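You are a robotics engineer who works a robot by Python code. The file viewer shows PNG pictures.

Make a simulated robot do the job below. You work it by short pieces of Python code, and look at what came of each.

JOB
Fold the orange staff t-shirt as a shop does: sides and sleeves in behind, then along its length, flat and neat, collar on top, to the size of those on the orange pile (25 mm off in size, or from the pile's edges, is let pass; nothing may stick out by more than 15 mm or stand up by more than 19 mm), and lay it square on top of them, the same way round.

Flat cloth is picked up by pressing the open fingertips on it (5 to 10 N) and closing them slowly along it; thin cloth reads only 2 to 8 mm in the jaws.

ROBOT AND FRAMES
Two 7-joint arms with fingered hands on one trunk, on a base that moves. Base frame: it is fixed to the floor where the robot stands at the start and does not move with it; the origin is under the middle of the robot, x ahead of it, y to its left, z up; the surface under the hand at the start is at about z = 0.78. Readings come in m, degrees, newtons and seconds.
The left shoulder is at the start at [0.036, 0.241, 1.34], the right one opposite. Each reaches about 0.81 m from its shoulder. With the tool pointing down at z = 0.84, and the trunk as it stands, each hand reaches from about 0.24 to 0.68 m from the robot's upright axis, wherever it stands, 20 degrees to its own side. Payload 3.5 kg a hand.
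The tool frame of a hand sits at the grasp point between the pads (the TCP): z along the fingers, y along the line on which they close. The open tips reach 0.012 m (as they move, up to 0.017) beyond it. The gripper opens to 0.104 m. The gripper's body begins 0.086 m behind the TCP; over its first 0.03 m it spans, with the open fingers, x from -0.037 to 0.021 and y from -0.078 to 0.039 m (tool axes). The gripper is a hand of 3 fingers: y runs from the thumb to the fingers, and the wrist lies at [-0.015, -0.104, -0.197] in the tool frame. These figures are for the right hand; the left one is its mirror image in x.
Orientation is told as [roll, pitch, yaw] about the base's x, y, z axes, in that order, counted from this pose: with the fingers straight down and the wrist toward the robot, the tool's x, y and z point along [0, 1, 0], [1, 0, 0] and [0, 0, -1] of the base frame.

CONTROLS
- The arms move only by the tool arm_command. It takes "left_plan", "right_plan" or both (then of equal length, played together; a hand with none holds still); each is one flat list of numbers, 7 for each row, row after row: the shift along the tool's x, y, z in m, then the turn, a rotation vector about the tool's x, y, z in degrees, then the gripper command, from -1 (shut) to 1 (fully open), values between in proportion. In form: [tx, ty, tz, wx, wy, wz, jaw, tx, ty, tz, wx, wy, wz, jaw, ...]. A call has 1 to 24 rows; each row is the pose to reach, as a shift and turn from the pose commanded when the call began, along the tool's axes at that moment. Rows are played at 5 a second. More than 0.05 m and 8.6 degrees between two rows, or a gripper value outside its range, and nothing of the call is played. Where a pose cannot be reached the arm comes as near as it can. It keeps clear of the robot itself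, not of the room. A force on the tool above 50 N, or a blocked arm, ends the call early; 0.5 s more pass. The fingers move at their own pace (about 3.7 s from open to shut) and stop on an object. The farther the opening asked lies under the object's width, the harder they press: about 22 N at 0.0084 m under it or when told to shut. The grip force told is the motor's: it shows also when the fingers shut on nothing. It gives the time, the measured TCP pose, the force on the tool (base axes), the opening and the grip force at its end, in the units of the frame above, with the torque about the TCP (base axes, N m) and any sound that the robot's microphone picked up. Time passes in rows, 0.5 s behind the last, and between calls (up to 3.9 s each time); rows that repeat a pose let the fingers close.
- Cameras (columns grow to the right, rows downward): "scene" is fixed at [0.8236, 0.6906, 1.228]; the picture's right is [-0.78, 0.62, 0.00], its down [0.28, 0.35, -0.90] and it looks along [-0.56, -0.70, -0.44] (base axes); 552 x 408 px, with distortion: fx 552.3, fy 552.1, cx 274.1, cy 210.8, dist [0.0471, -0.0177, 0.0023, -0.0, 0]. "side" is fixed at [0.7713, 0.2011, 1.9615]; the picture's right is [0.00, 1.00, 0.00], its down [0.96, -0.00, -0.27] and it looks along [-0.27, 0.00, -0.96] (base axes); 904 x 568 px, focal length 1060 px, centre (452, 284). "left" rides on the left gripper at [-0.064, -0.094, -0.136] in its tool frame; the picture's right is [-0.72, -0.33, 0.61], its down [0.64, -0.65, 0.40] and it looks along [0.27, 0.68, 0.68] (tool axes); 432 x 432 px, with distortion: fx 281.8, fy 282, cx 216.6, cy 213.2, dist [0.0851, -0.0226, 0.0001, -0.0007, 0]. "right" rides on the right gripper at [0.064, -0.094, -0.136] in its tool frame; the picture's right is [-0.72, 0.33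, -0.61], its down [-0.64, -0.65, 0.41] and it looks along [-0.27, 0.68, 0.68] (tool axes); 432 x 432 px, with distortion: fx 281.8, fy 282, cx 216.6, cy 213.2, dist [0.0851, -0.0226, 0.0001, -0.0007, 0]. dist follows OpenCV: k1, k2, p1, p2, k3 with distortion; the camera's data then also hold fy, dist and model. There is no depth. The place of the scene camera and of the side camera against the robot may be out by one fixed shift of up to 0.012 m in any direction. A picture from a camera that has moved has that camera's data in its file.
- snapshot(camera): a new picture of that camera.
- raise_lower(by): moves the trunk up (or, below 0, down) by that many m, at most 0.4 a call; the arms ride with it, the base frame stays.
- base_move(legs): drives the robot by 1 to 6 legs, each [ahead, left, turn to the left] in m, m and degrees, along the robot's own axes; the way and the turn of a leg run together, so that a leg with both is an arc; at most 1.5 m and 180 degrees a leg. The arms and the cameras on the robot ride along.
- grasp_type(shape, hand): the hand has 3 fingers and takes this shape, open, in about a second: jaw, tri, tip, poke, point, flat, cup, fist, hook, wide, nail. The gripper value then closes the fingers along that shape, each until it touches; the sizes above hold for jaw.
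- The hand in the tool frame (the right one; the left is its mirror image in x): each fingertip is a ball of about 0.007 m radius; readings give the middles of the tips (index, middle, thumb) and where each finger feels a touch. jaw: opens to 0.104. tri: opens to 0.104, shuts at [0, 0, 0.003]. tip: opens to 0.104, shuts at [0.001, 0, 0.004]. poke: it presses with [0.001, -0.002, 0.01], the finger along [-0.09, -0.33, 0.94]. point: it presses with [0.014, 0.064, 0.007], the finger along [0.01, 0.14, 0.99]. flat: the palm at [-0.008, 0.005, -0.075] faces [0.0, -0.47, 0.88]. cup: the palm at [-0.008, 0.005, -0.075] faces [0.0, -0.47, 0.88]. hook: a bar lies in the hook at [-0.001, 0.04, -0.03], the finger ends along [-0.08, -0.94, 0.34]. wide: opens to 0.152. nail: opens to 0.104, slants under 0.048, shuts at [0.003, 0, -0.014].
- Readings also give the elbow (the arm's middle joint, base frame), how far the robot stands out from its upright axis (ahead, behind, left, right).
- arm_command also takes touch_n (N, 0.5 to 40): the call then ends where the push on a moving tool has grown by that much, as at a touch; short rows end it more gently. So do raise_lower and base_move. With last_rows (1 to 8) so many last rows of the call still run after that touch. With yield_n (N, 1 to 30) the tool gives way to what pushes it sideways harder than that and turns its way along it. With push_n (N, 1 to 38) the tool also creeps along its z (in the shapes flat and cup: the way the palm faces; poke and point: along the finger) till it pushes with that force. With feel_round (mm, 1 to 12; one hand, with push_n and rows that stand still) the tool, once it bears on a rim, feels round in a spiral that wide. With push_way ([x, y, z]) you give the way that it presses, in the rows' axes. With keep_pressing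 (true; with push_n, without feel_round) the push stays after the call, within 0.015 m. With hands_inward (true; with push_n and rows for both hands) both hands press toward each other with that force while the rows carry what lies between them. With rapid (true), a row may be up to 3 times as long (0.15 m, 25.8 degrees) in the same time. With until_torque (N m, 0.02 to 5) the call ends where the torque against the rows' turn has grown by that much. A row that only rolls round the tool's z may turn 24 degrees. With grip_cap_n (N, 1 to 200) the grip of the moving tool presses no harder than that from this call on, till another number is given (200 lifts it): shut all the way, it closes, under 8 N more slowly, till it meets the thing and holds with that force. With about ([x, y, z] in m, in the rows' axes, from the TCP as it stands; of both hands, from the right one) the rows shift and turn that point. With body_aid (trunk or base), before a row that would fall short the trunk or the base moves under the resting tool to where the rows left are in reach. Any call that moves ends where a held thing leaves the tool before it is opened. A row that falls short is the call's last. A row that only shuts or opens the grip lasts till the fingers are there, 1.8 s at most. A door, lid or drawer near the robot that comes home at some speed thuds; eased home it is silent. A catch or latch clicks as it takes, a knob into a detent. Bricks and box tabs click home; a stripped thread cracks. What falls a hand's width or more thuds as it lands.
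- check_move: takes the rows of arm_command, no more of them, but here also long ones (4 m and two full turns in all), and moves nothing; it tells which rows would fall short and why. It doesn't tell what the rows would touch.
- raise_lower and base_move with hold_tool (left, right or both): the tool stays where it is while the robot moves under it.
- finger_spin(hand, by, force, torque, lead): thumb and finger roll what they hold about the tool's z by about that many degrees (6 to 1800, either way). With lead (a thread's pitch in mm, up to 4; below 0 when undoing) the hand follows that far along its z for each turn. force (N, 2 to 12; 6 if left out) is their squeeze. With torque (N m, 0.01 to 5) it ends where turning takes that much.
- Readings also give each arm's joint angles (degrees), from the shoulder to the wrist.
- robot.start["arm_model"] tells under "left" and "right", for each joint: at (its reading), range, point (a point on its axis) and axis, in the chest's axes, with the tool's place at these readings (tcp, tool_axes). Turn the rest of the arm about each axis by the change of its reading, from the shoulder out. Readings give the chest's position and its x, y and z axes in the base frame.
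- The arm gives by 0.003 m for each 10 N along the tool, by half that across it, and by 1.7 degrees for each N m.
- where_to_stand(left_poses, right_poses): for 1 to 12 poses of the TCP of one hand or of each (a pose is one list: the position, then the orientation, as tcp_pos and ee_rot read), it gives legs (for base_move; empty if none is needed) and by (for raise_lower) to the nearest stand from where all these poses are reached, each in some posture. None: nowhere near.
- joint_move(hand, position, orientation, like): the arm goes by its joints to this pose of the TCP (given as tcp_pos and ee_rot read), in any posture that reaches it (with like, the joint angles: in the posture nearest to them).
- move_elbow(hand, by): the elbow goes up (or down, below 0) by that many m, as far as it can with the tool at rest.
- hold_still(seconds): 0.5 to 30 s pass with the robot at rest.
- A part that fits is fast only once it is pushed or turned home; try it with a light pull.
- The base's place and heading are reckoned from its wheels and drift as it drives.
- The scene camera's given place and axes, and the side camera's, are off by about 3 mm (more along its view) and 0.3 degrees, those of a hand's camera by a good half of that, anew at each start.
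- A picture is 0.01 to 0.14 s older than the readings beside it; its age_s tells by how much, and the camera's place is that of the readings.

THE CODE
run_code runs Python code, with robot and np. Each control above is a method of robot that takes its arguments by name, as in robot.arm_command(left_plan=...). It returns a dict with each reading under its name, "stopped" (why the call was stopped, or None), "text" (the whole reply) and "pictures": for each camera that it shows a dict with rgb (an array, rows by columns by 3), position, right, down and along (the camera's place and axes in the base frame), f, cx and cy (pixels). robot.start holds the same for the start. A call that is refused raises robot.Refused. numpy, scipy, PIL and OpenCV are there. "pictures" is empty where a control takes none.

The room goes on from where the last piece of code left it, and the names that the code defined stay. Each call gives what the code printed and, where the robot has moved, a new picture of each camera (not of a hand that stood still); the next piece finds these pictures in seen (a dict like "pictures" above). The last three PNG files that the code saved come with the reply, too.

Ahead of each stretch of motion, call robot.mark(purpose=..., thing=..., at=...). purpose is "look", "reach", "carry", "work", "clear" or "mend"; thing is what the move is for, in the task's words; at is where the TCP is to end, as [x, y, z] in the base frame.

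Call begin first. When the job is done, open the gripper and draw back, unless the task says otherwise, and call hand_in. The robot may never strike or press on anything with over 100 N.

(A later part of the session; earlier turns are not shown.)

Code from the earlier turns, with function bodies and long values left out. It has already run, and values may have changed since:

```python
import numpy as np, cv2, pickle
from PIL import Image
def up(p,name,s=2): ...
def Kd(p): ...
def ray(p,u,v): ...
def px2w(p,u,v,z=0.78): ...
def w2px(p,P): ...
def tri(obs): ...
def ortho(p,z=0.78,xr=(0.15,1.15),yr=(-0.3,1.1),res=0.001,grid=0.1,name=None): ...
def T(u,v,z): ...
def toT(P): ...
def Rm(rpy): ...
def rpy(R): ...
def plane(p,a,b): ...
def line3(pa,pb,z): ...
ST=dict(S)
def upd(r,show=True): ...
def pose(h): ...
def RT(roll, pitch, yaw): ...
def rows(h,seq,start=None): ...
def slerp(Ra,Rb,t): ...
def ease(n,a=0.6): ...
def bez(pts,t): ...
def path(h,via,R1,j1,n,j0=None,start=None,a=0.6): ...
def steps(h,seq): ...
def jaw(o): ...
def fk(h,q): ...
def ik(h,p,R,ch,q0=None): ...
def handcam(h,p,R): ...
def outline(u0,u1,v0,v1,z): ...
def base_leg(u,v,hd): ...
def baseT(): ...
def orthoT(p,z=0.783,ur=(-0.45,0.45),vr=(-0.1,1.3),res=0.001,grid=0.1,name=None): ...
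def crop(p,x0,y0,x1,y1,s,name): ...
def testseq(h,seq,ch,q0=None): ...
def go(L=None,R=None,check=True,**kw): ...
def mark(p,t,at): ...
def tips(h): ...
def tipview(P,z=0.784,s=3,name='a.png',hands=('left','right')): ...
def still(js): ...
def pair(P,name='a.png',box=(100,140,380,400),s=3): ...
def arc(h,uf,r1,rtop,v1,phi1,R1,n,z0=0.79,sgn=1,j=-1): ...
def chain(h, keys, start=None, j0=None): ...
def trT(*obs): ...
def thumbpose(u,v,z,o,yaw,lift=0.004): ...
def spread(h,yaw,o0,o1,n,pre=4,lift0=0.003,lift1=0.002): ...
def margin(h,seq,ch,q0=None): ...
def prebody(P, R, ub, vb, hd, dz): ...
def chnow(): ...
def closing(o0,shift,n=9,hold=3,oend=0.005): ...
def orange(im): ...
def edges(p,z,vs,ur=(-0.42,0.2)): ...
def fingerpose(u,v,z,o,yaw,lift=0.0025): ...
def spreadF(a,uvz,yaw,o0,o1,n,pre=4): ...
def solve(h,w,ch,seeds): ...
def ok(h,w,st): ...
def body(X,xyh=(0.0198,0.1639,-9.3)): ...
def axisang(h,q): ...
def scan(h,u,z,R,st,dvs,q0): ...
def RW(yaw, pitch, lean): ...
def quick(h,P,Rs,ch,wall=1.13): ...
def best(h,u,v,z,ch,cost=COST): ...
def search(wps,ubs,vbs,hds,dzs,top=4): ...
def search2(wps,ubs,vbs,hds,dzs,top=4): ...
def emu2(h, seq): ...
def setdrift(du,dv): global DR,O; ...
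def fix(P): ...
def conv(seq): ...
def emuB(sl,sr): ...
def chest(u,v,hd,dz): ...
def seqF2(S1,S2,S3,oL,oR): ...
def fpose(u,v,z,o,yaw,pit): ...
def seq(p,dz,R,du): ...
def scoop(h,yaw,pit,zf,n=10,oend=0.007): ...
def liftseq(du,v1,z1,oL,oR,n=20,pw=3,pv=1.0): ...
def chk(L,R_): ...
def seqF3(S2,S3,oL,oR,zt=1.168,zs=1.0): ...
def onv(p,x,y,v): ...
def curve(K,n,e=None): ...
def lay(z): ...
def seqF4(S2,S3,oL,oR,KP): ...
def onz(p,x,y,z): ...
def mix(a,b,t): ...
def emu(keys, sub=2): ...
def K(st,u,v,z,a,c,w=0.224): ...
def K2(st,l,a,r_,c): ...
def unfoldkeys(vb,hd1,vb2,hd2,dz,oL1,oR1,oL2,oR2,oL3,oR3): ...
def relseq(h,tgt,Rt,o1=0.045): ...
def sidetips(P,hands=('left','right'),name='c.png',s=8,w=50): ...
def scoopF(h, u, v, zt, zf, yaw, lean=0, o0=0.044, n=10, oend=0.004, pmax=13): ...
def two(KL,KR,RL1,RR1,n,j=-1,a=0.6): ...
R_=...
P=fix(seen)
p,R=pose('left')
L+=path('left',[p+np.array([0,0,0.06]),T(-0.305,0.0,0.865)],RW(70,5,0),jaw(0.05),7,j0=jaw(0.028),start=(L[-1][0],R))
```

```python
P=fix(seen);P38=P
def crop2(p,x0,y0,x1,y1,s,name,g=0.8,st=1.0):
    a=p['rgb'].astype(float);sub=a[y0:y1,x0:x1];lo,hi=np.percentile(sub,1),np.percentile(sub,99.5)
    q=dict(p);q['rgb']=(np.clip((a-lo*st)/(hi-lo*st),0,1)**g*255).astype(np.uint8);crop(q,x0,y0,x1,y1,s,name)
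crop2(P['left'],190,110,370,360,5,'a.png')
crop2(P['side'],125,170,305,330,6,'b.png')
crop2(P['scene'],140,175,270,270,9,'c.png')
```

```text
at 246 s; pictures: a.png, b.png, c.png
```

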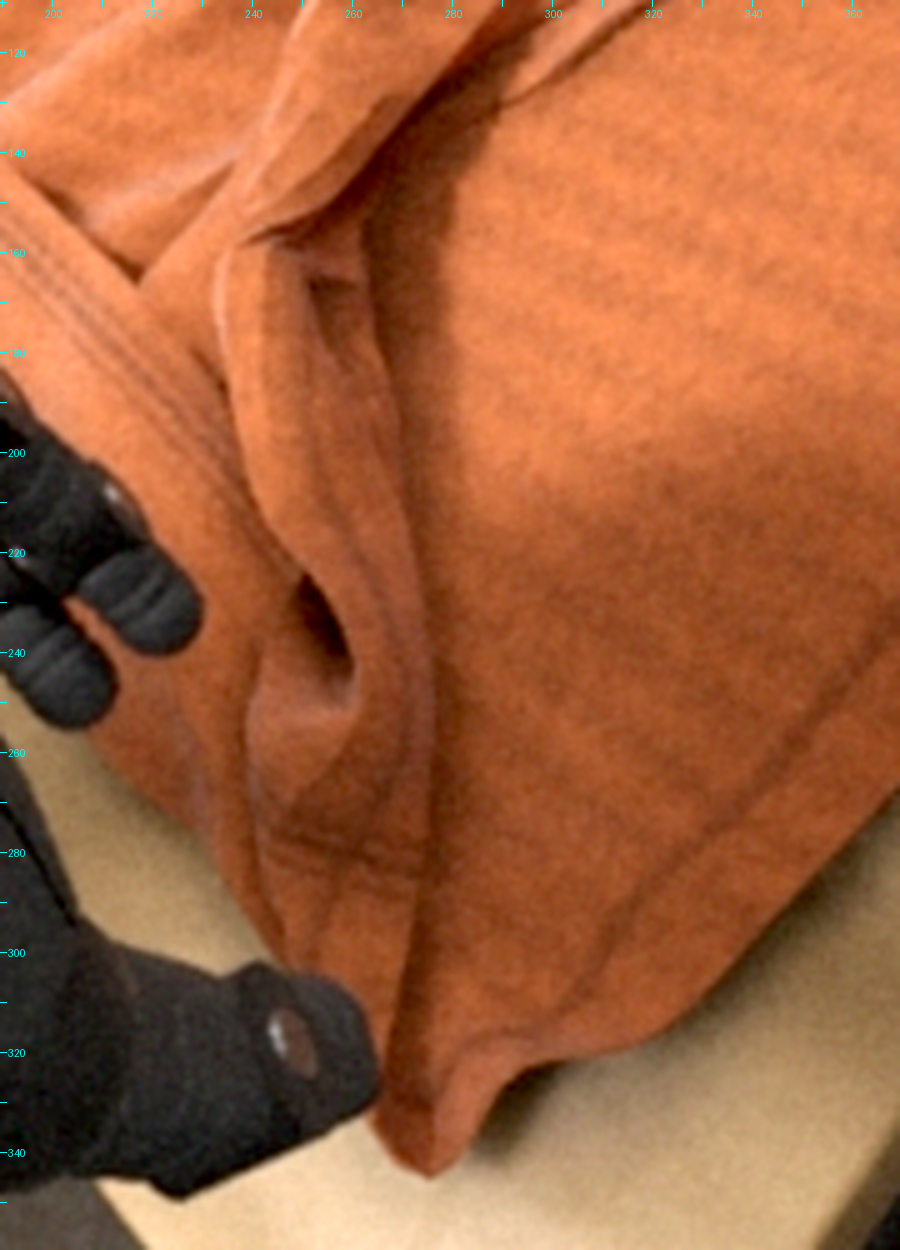

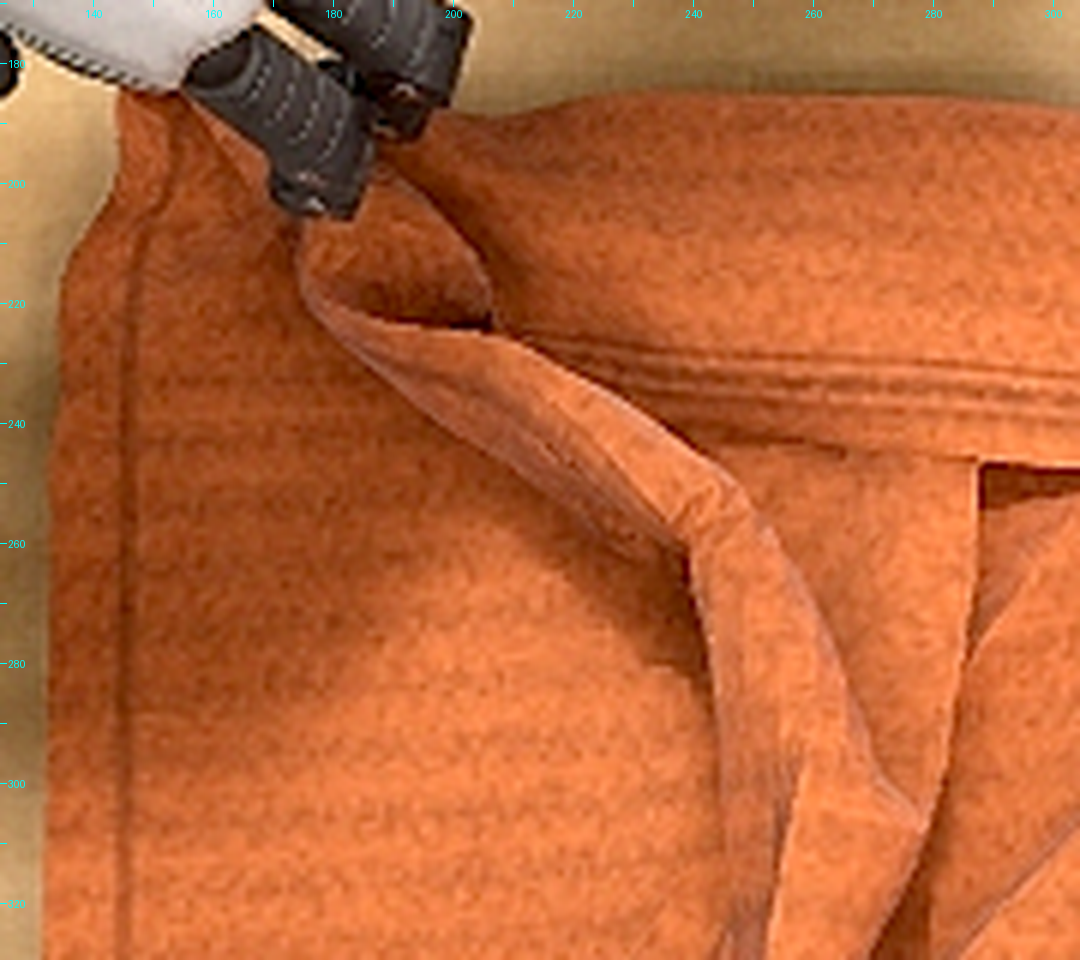

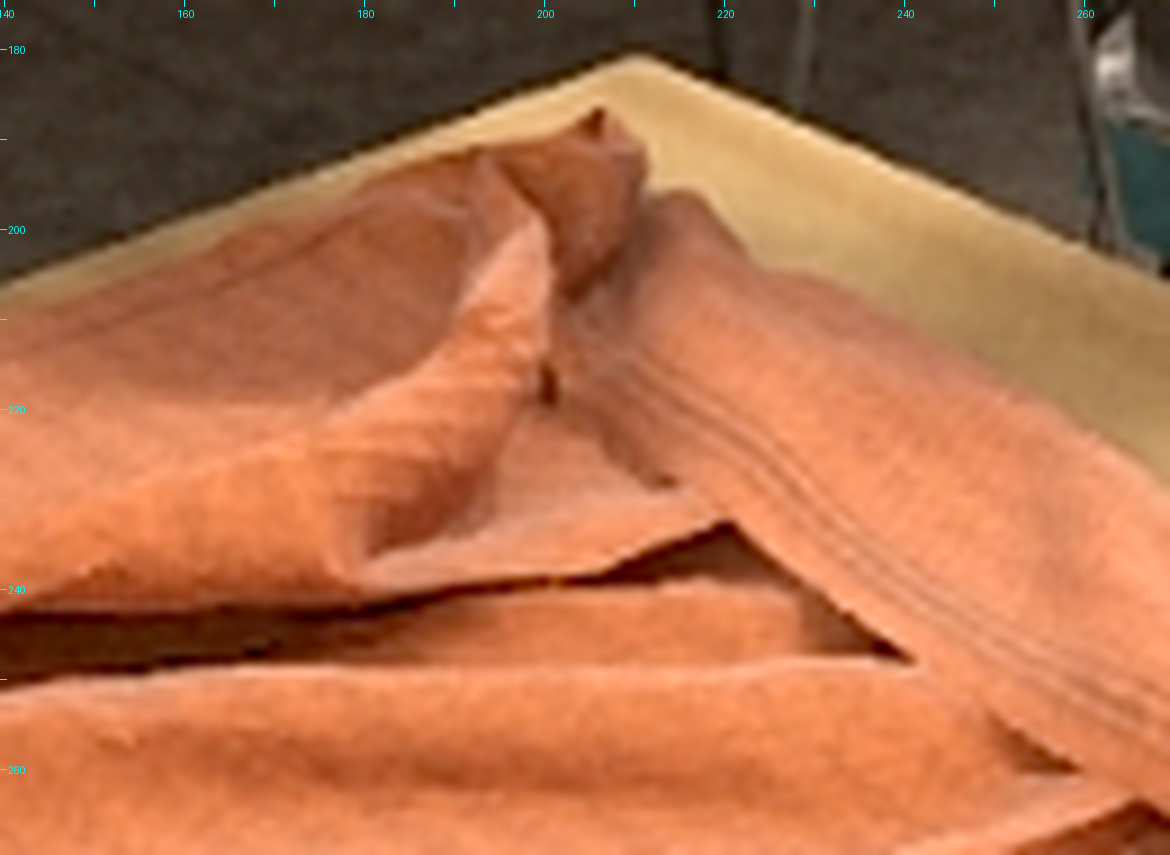

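```python
print('front corner',trT((P['left'],275,344),(P['scene'],206,187)))
for zz in (0.79,0.80,0.81,0.82):
    q=px2w(P['left'],244,277,zz);q2=px2w(P['left'],274,284,zz)
    print(zz,'ridge',toT(q).round(3),w2px(P['scene'],q).round(1),w2px(P['side'],q).round(1),'| hem edge',toT(q2).round(3),w2px(P['scene'],q2).round(1),w2px(P['side'],q2).round(1))
print('loop',trT((P['scene'],193.5,192.5),(P['side'],175,215)), trT((P['left'],260,248),(P['side'],178,218),(P['scene'],194,193)))
print('kink',trT((P['scene'],178,238),(P['side'],278,306)))
print('kink2',trT((P['left'],240,157),(P['side'],244,251)))
print([toT(t).round(4) for t in tips('left')]);sidetips(P,hands=('left',))
```

```text
front corner (array([-0.34 , -0.021,  0.793]), array([0.001, 0.001]))
0.79 ridge [-0.317  0.032  0.79 ] [214.5 200.5] [192.  194.7] | hem edge [-0.305  0.006  0.79 ] [200.3 198.2] [169.7 206.9]
0.8 ridge [-0.315  0.026  0.8  ] [211.3 195. ] [184.9 194. ] | hem edge [-0.304  0.001  0.8  ] [197.7 192.9] [163.5 205.7]
0.81 ridge [-0.313  0.02   0.81 ] [208.  189.5] [177.7 193.2] | hem edge [-0.302 -0.004  0.81 ] [195.1 187.5] [157.1 204.5]
0.82 ridge [-0.311  0.014  0.82 ] [204.8 183.9] [170.4 192.4] | hem edge [-0.301 -0.009  0.82 ] [192.5 182.1] [150.6 203.2]
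loop (array([-0.285,  0.016,  0.812]), array([0.001, 0.001])) (array([-0.283,  0.02 ,  0.813]), array([0.003, 0.002, 0.002]))
kink (array([-0.166,  0.125,  0.807]), array([0.001, 0.001]))
kink2 (array([-0.229,  0.092,  0.817]), array([0.002, 0.002]))
[array([-0.29 ,  0.027,  0.859]), array([-0.305,  0.033,  0.858]), array([-0.317, -0.031,  0.865])]
at 246 s; pictures: c.png
```

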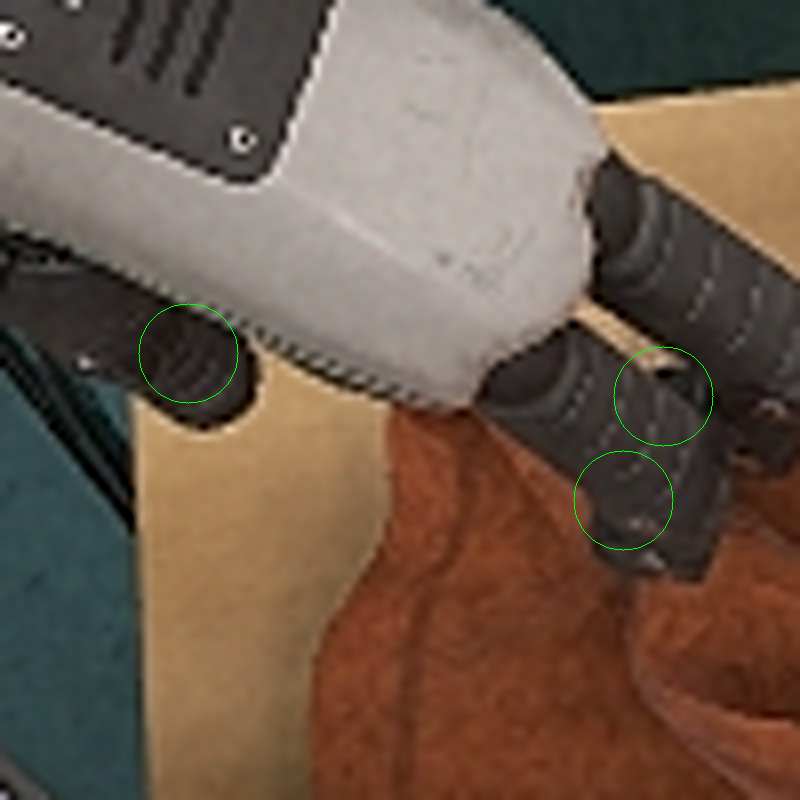

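```python
b,hd=baseT();Sn=(b[0],b[1],hd,-0.06)
r0=((-0.006,-0.027,0.80),(80,5,3))
k0=K2(Sn,(-0.306,0.0,0.865),(70,5,0),*r0)
for l1,a,r1,c in (((-0.385,0.0,0.83),(80,10,0),(0.012,-0.02,0.81),(80,5,3)),((-0.385,0.02,0.84),(70,15,0),(0.012,-0.02,0.81),(80,5,3)),((-0.375,0.0,0.84),(60,15,0),(0.022,-0.02,0.81),(75,5,8)),((-0.375,-0.02,0.84),(70,20,-5),(0.022,-0.025,0.82),(75,5,8))):
    keys=[k0,K2(Sn,(-0.307,0.005,0.80),(88,0,0),*r0),K2(Sn,(-0.32,0.0,0.84),(85,5,0),*r0),K2(Sn,l1,a,r1,c),K2(Sn,(-0.30,-0.02,0.87),a,r1,c),K2(Sn,(-0.21,-0.02,0.80),a,r1,c)]
    print(l1,a,r1,emu(keys,3)[:400])
```

```text
(-0.385, 0.0, 0.83) (80, 10, 0) (0.012, -0.02, 0.81) left hand would fall short: row 3, 14, 15 (row 3: the arm would meet the robot's body; short by 0.018 m and 5.0 degrees; the last pose is in reach with the trunk moved by -0.2 m; with body_aid the rob
(-0.385, 0.02, 0.84) (70, 15, 0) (0.012, -0.02, 0.81) left hand would fall short: row 3, 15 (row 3: the arm would meet the robot's body; short by 0.018 m and 5.0 degrees; the last pose is in reach with the trunk moved by -0.1 m; with body_aid the robot l
(-0.375, 0.0, 0.84) (60, 15, 0) (0.022, -0.02, 0.81) left hand would fall short: row 3, 15 (row 3: the arm would meet the robot's body; short by 0.018 m and 5.0 degrees; the last pose is in reach with the trunk moved by -0.05 m; with body_aid the robot 
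(-0.375, -0.02, 0.84) (70, 20, -5) (0.022, -0.025, 0.82) left hand would fall short: row 3, 15 (row 3: the arm would meet the robot's body; short by 0.018 m and 5.0 degrees; the last pose is in reach with the trunk moved by -0.1 m; with body_aid the robot l
at 246 s; pictures: scene, side
```

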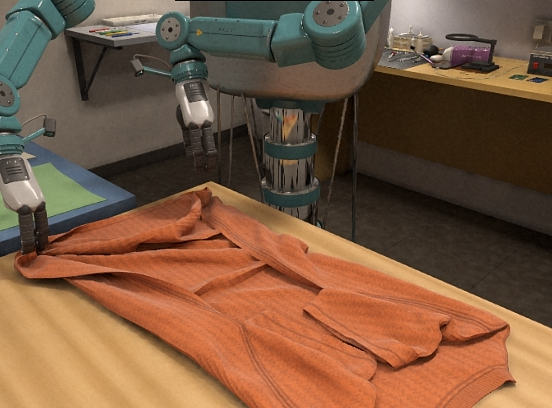

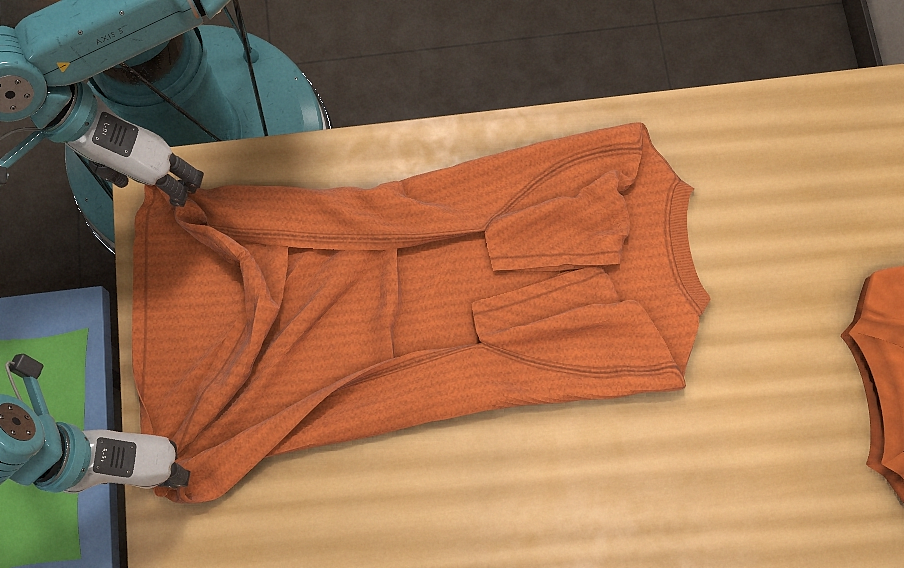

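```python
for a in ((80,0,0),(80,4,0),(75,0,0),(75,4,0),(70,0,0),(70,-3,0),(80,0,-5),(85,0,-8),(80,8,0)):
    L=path('left',[T(-0.307,0.003,0.82),T(-0.307,0.003,0.80)],RW(*a),0,6)
    print(a,robot.check_move(left_plan=rows('left',L))['text'][:110])
```

```text
(80, 0, 0) left hand would fall short: row 5, 6 (row 5: the arm would meet the robot's body; short by 0.009 m and 2.0 deg
(80, 4, 0) every row is in reach
left fingertips at the last pose, as now bent (base frame): [[0.349, -0.108, 0.794], [0.
(75, 0, 0) every row is in reach
left fingertips at the last pose, as now bent (base frame): [[0.352, -0.108, 0.796], [0.
(75, 4, 0) every row is in reach
left fingertips at the last pose, as now bent (base frame): [[0.352, -0.109, 0.794], [0.
(70, 0, 0) every row is in reach
left fingertips at the last pose, as now bent (base frame): [[0.354, -0.109, 0.796], [0.
(70, -3, 0) every row is in reach
left fingertips at the last pose, as now bent (base frame): [[0.354, -0.109, 0.798], [0.
(80, 0, -5) left hand would fall short: row 4, 5, 6 (row 4: the arm would meet the robot's body; short by 0.004 m and 1.0 
(85, 0, -8) left hand would fall short: row 4, 5, 6 (row 4: the arm would meet the robot's body; short by 0.012 m and 3.0 
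(80, 8, 0) every row is in reach
left fingertips at the last pose, as now bent (base frame): [[0.349, -0.109, 0.792], [0.
at 246 s; pictures: scene, side
```

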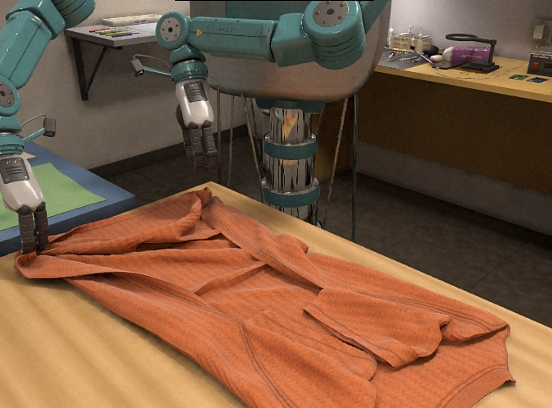

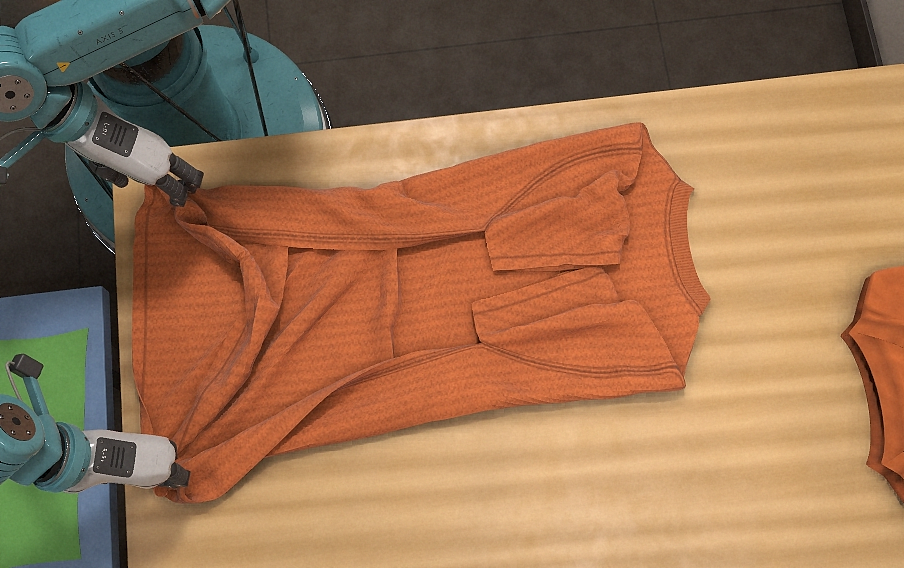

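```python
def pinchat(h,c,R,o0,f,via=None,n0=6,n=9,oend=0.003):
    # ends with the TCP at c; the fingers travel the share f of the closing, the thumb the rest
    def ps(o): return c+R@np.array([0,(f-0.5)*(max(o,oend)-oend),0]),R,jaw(o)
    a=ps(o0)
    out=path(h,(via or [])+[a[0]+np.array([0,0,0.025]),a[0]],R,a[2],n0,j0=jaw(ST[h+'_opening']))
    out+=[ps(o0*(1-t)) for t in np.arange(1,n+1)/n]
    return out+[out[-1]]*2
L=pinchat('left',T(-0.303,0.016,0.7995),RW(76,1,0),0.044,0.25)
mark('mend','orange staff t-shirt: near hem corner',L[-1][0])
r=go(L,None)
print([toT(t).round(4) for t in tips('left')])
```

```text
t 250.0 stopped None
  left T [-0.303  0.016  0.799] rot [0.1, 1.0, 82.7] F [0.2, -0.1, 0.5] open 0.0065 gf 21.9
  right T [-0.006 -0.027  0.799] rot [-3.3, 4.5, 86.5] F [0.2, 0.6, 0.5] open 0.0 gf 21.6
[array([-0.296,  0.025,  0.797]), array([-0.312,  0.026,  0.797]), array([-0.303,  0.013,  0.799])]
at 250 s; pictures: scene, left, side
```

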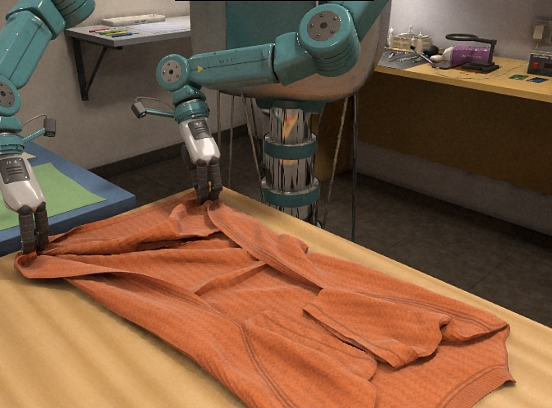

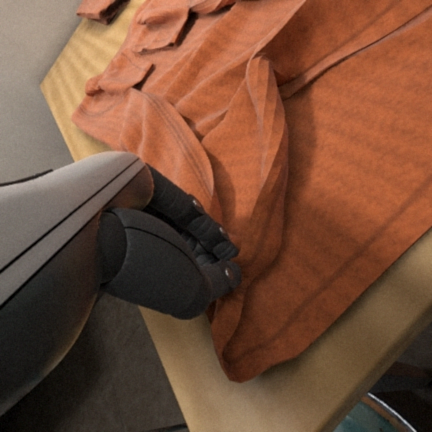

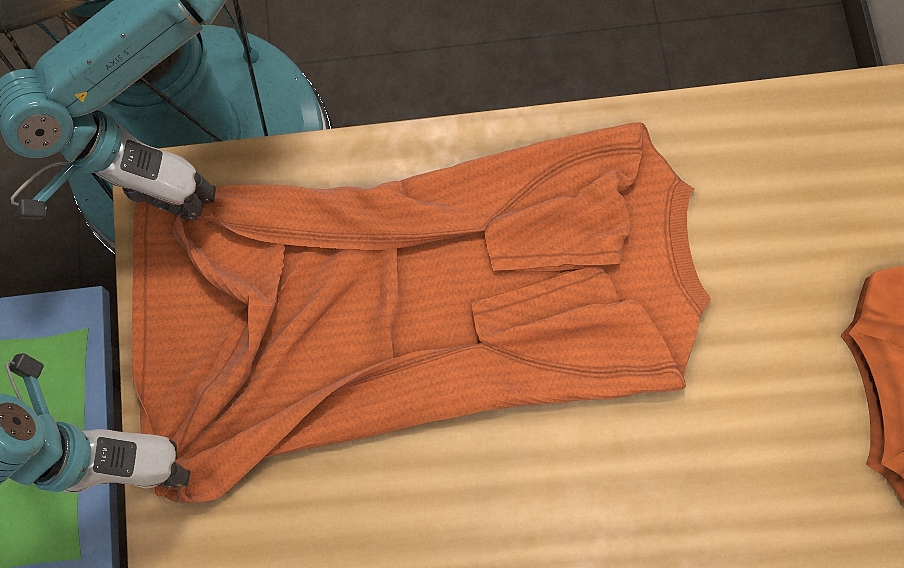

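```python
L,R_=two([(-0.31,0.012,0.83),(-0.34,0.0,0.848),(-0.372,-0.005,0.845)],[(-0.003,-0.027,0.808),(0.004,-0.027,0.82),(0.01,-0.027,0.828)],RW(70,15,0),RW(78,5,5),10)
mark('mend','orange staff t-shirt: stretch the hem straight',L[-1][0])
r=go(L,R_)
```

```text
t 252.5 stopped None
  left T [-0.372 -0.005  0.844] rot [0.1, 14.7, 77.4] F [0.6, 0.8, -0.5] open 0.0025 gf 22.2
  right T [ 0.01  -0.027  0.828] rot [-4.3, 4.0, 85.0] F [-0.4, 0.6, -0.6] open 0.0 gf 22.5
at 253 s; pictures: scene, right, left, side
```

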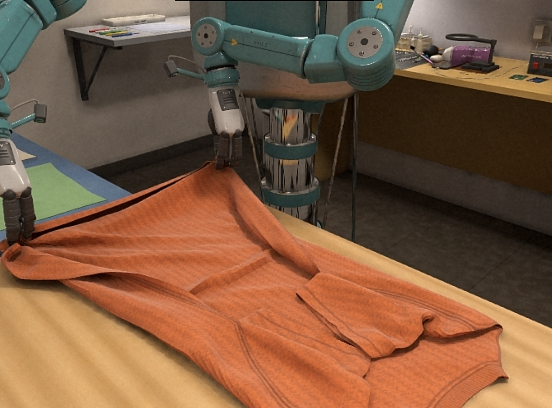

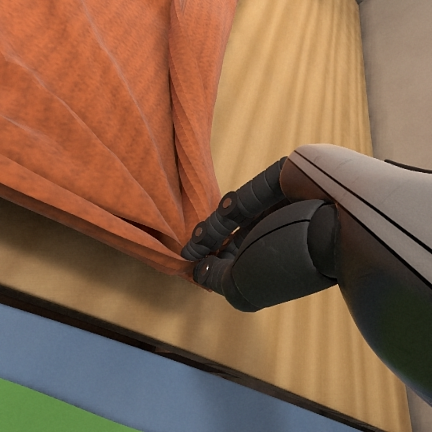

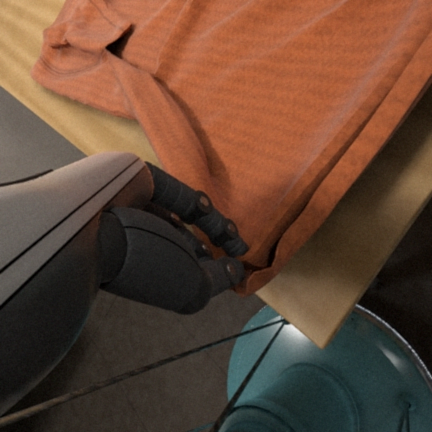

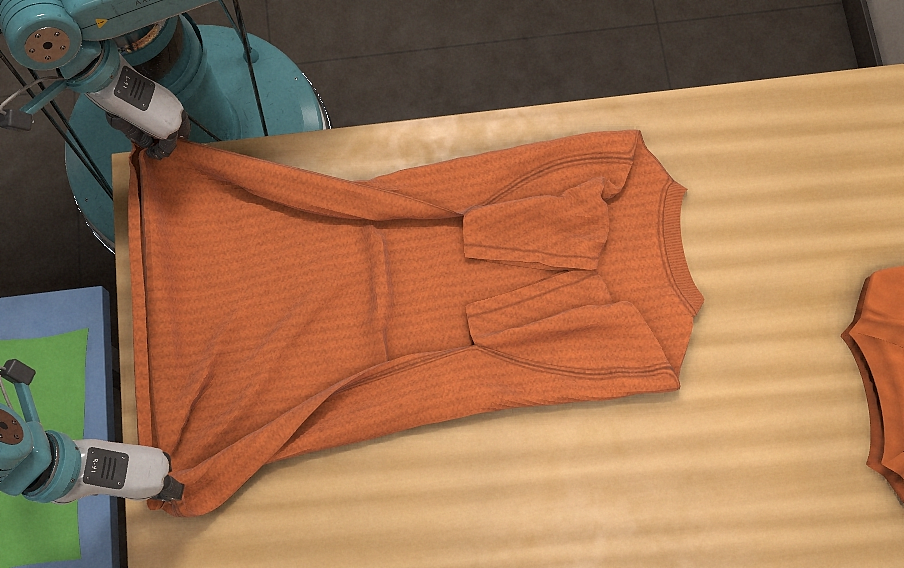

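```python
P=fix(seen);P39=P
orthoT(P['side'],z=0.787,ur=(-0.42,0.08),vr=(-0.08,0.68),res=0.0005,grid=0.05,name='a.png')
crop(P['scene'],0,140,552,408,3,'b.png')
```

```text
at 253 s; pictures: a.png, b.png
```

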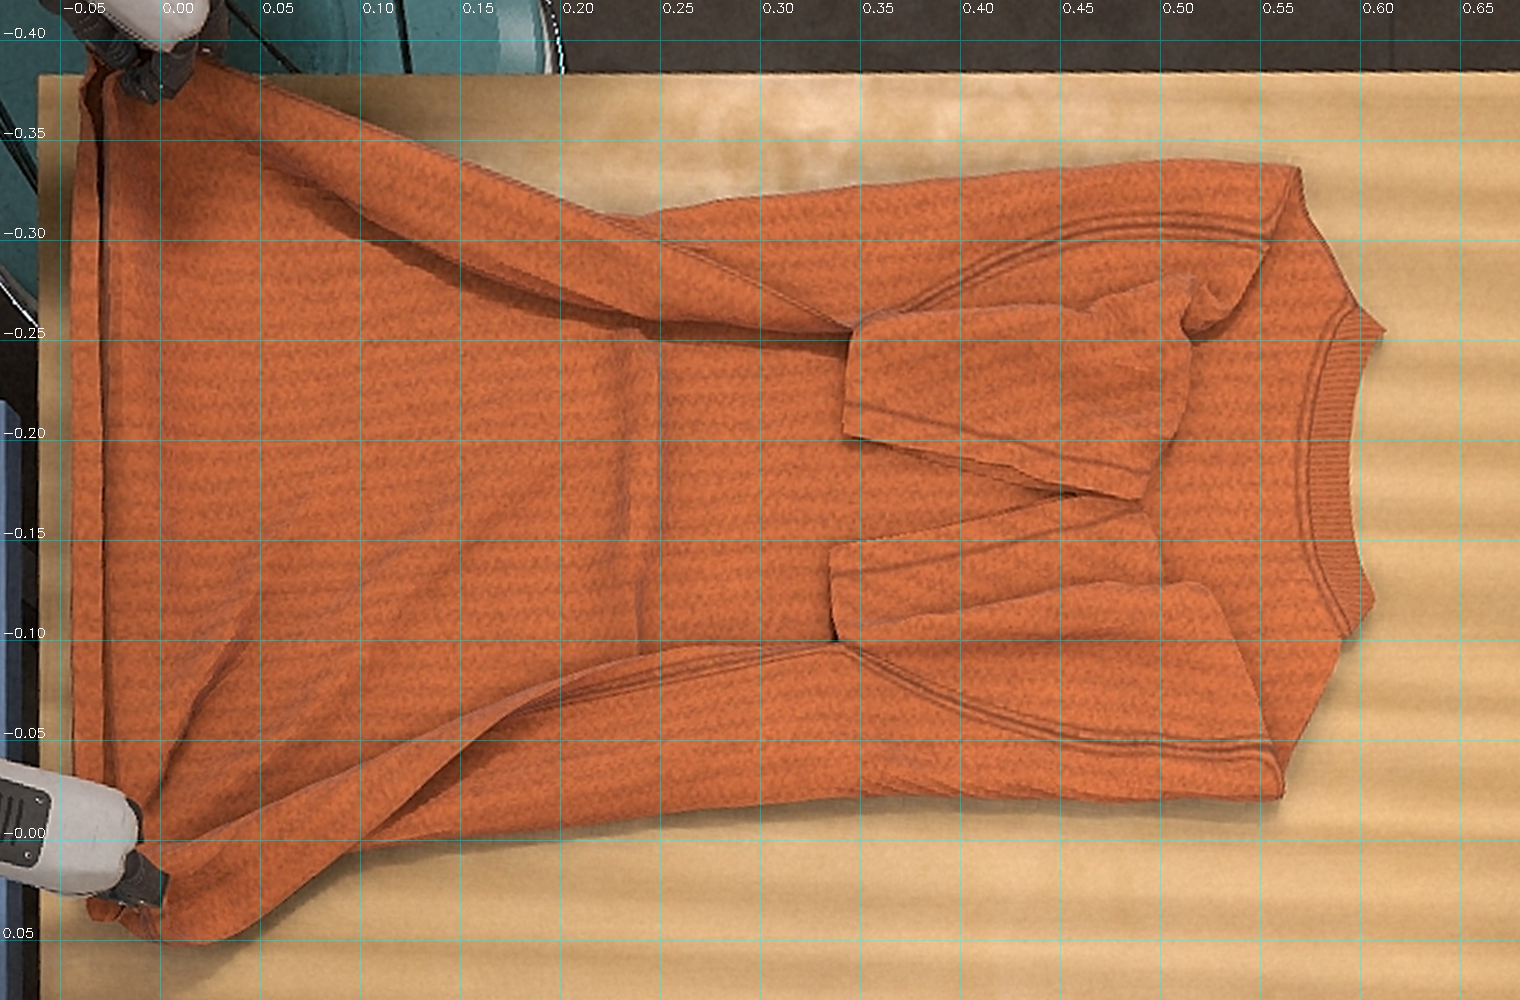

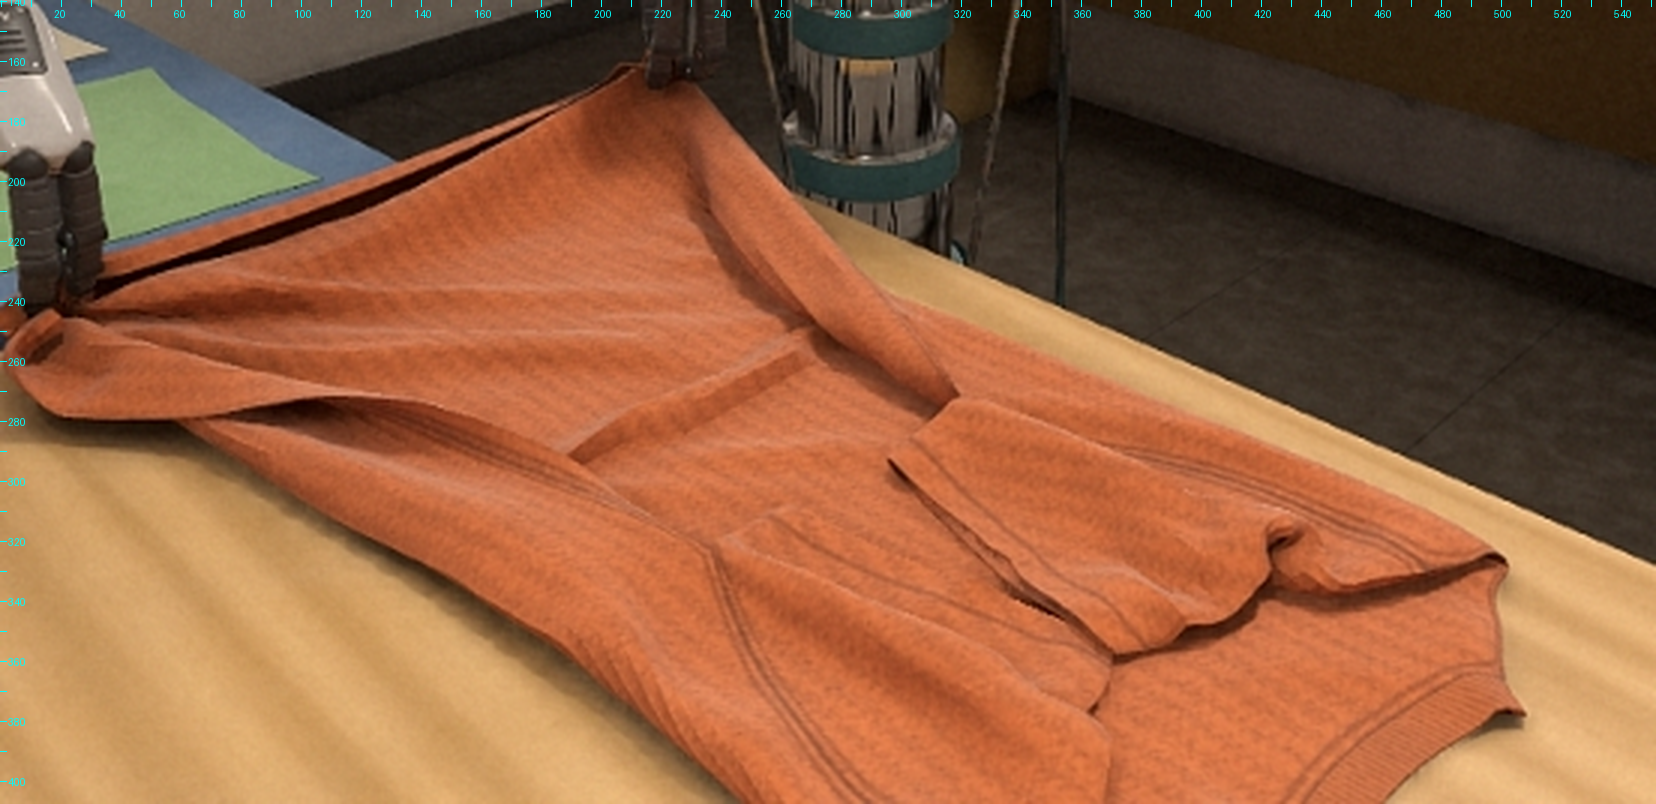

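```python
KL=[(-0.362,-0.007,0.835),(-0.32,-0.01,0.845),(-0.265,-0.012,0.85),(-0.21,-0.012,0.832),(-0.168,-0.012,0.80)]
for a in ((45,5,0),(35,0,0),(25,0,0)):
    L,_=two(KL,[(0.01,-0.027,0.797)],RW(*a),RW(78,5,5),16)
    R_=path('right',[T(0.01,-0.027,0.797)],RW(78,5,5),-1,5);R_+=[R_[-1]]*11
    t=chk(L,R_);print(a,steps('left',L),t)
    if t.startswith('every'): break
assert t.startswith('every')
mark('mend','orange staff t-shirt: fold the near side in again',L[-1][0])
r=go(L,R_)
```

```text
(45, 5, 0) (np.float64(0.019), np.float64(2.3)) left hand would fall short: row 12, 13, 14, 15, 16 (row 12: the arm would meet the robot's body; short by 0.005 m and 1.0 degrees; the last pose is in reach with the trunk moved by -0.1 m; with body_aid the robot looks for a place from which the rows are in re
(35, 0, 0) (np.float64(0.019), np.float64(3.2)) left hand would fall short: row 14, 15, 16 (row 14: the arm would meet the robot's body; short by 0.012 m and 2.0 degrees; the last pose is in reach with the trunk moved by -0.05 m; with body_aid the robot looks for a place from which the rows are in reach)
(25, 0, 0) (np.float64(0.019), np.float64(4.0)) every row is in reach
t 258.7 stopped None
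  left T [-0.168 -0.014  0.801] rot [-0.3, -0.1, 31.8] F [-0.8, 0.2, 0.4] open 0.0025 gf 21.9
  right T [ 0.01  -0.027  0.796] rot [-5.0, 3.8, 84.5] F [0.8, 0.4, 0.5] open 0.0 gf 21.8
at 259 s; pictures: scene, right, left, side
```

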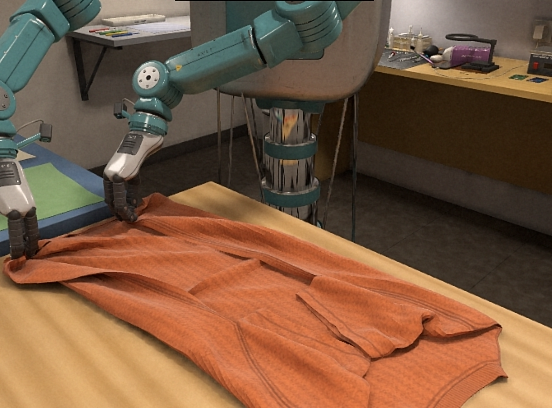

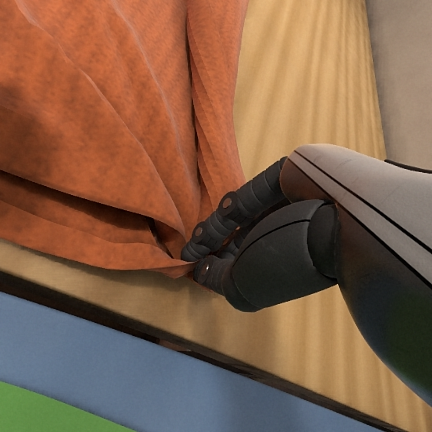

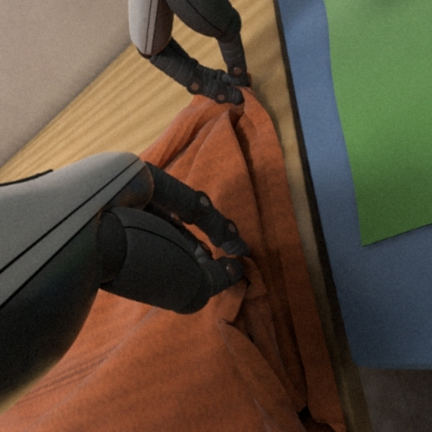

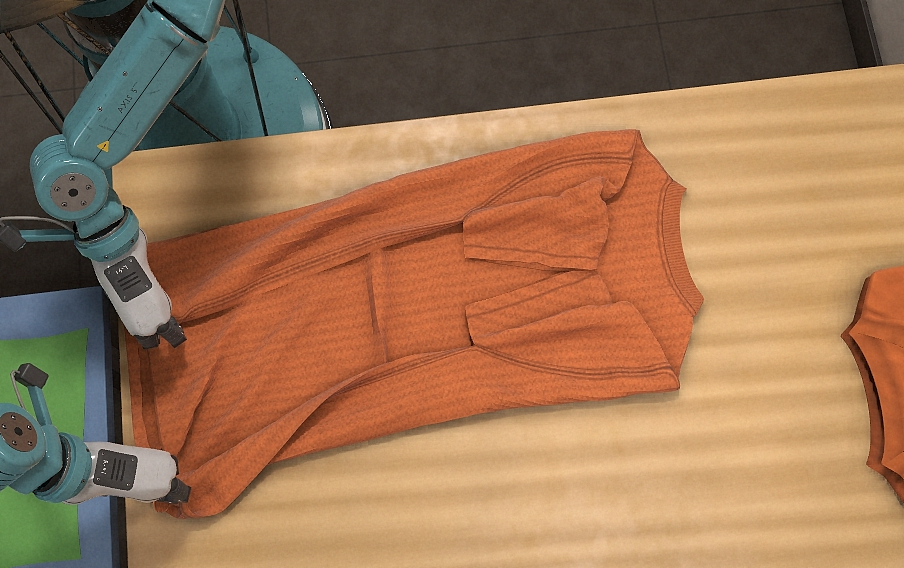

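```python
def release(h,tgt,Rt,o1,n=8,up=0.06,f=0.5):
    p,R=pose(h);out=[]
    for k,o in enumerate((0.012,0.018,0.024)):
        out.append((p+R@np.array([0,(f-0.5)*o,0])+np.array([0,0,0.0015*k]),R,jaw(o)))
    q=out[-1][0]
    return out+path(h,[q+np.array([0,0,up]),tgt],Rt,jaw(o1),n,j0=jaw(0.028),start=(q,R))
L=release('left',T(-0.22,0.12,0.88),RW(20,0,0),0.04,n=9);R_=release('right',T(0.01,-0.015,0.865),RW(62,0,5),0.044,n=9)
print(steps('left',L),steps('right',R_))
mark('mend','orange staff t-shirt: far hem corner',R_[-1][0])
r=go(L,R_)
```

```text
(np.float64(0.029), np.float64(0.7)) (np.float64(0.012), np.float64(2.5))
t 263.4 stopped None
  left T [-0.22   0.121  0.88 ] rot [-0.1, 0.1, 27.0] F [-0.6, -0.7, -0.2] open 0.0397 gf 0.0
  right T [ 0.01  -0.015  0.865] rot [-4.6, -2.2, 69.0] F [-0.1, 0.1, -0.4] open 0.0406 gf 0.0
at 263 s; pictures: scene, right, left, side
```

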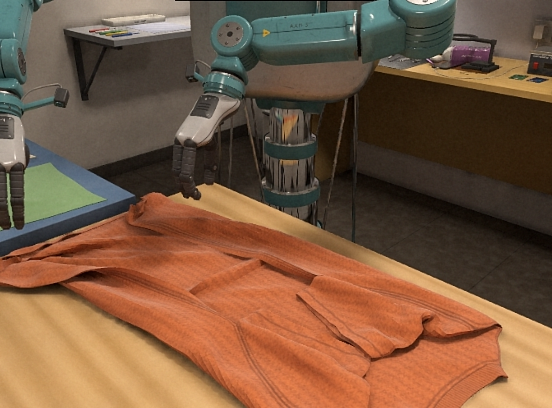

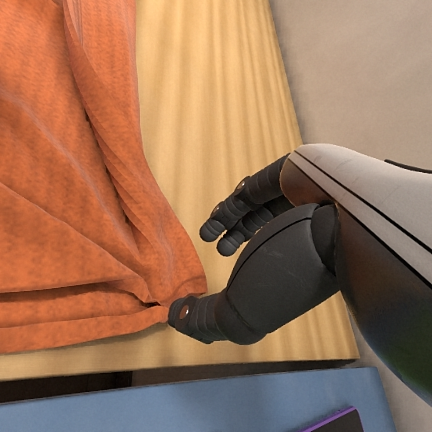

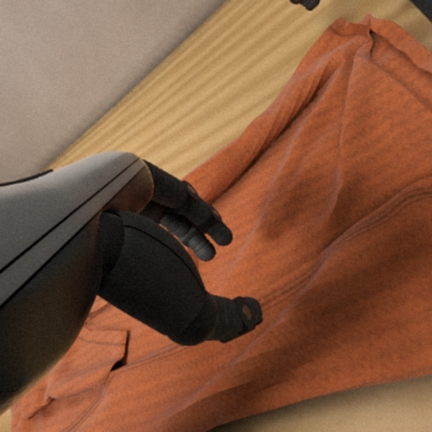

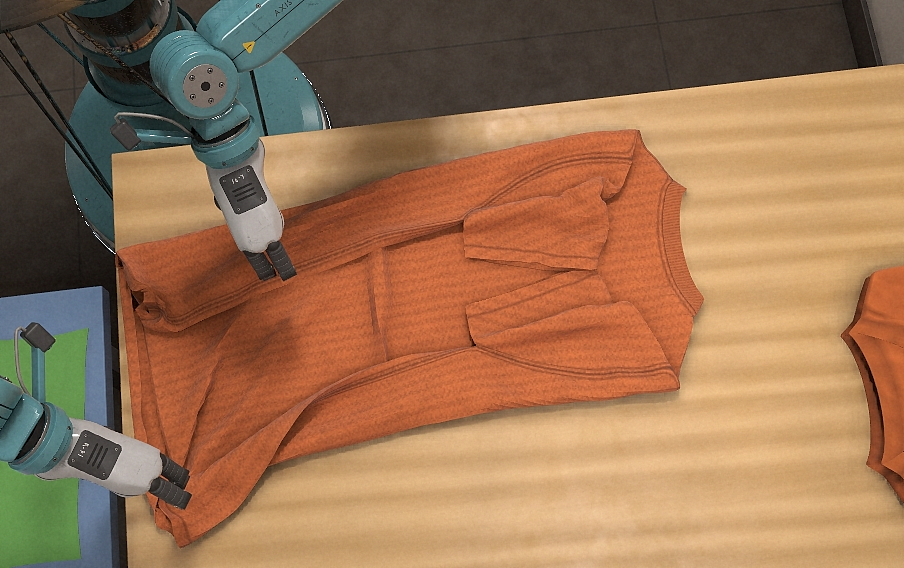

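```python
P=fix(seen);P40=P
orthoT(P['side'],z=0.787,ur=(-0.34,0.10),vr=(-0.08,0.36),res=0.0004,grid=0.05,name='a.png')
crop2(P['scene'],0,180,230,310,6,'b.png')
crop2(P['right'],0,150,230,370,5,'c.png')
```

```text
at 263 s; pictures: a.png, b.png, c.png
```

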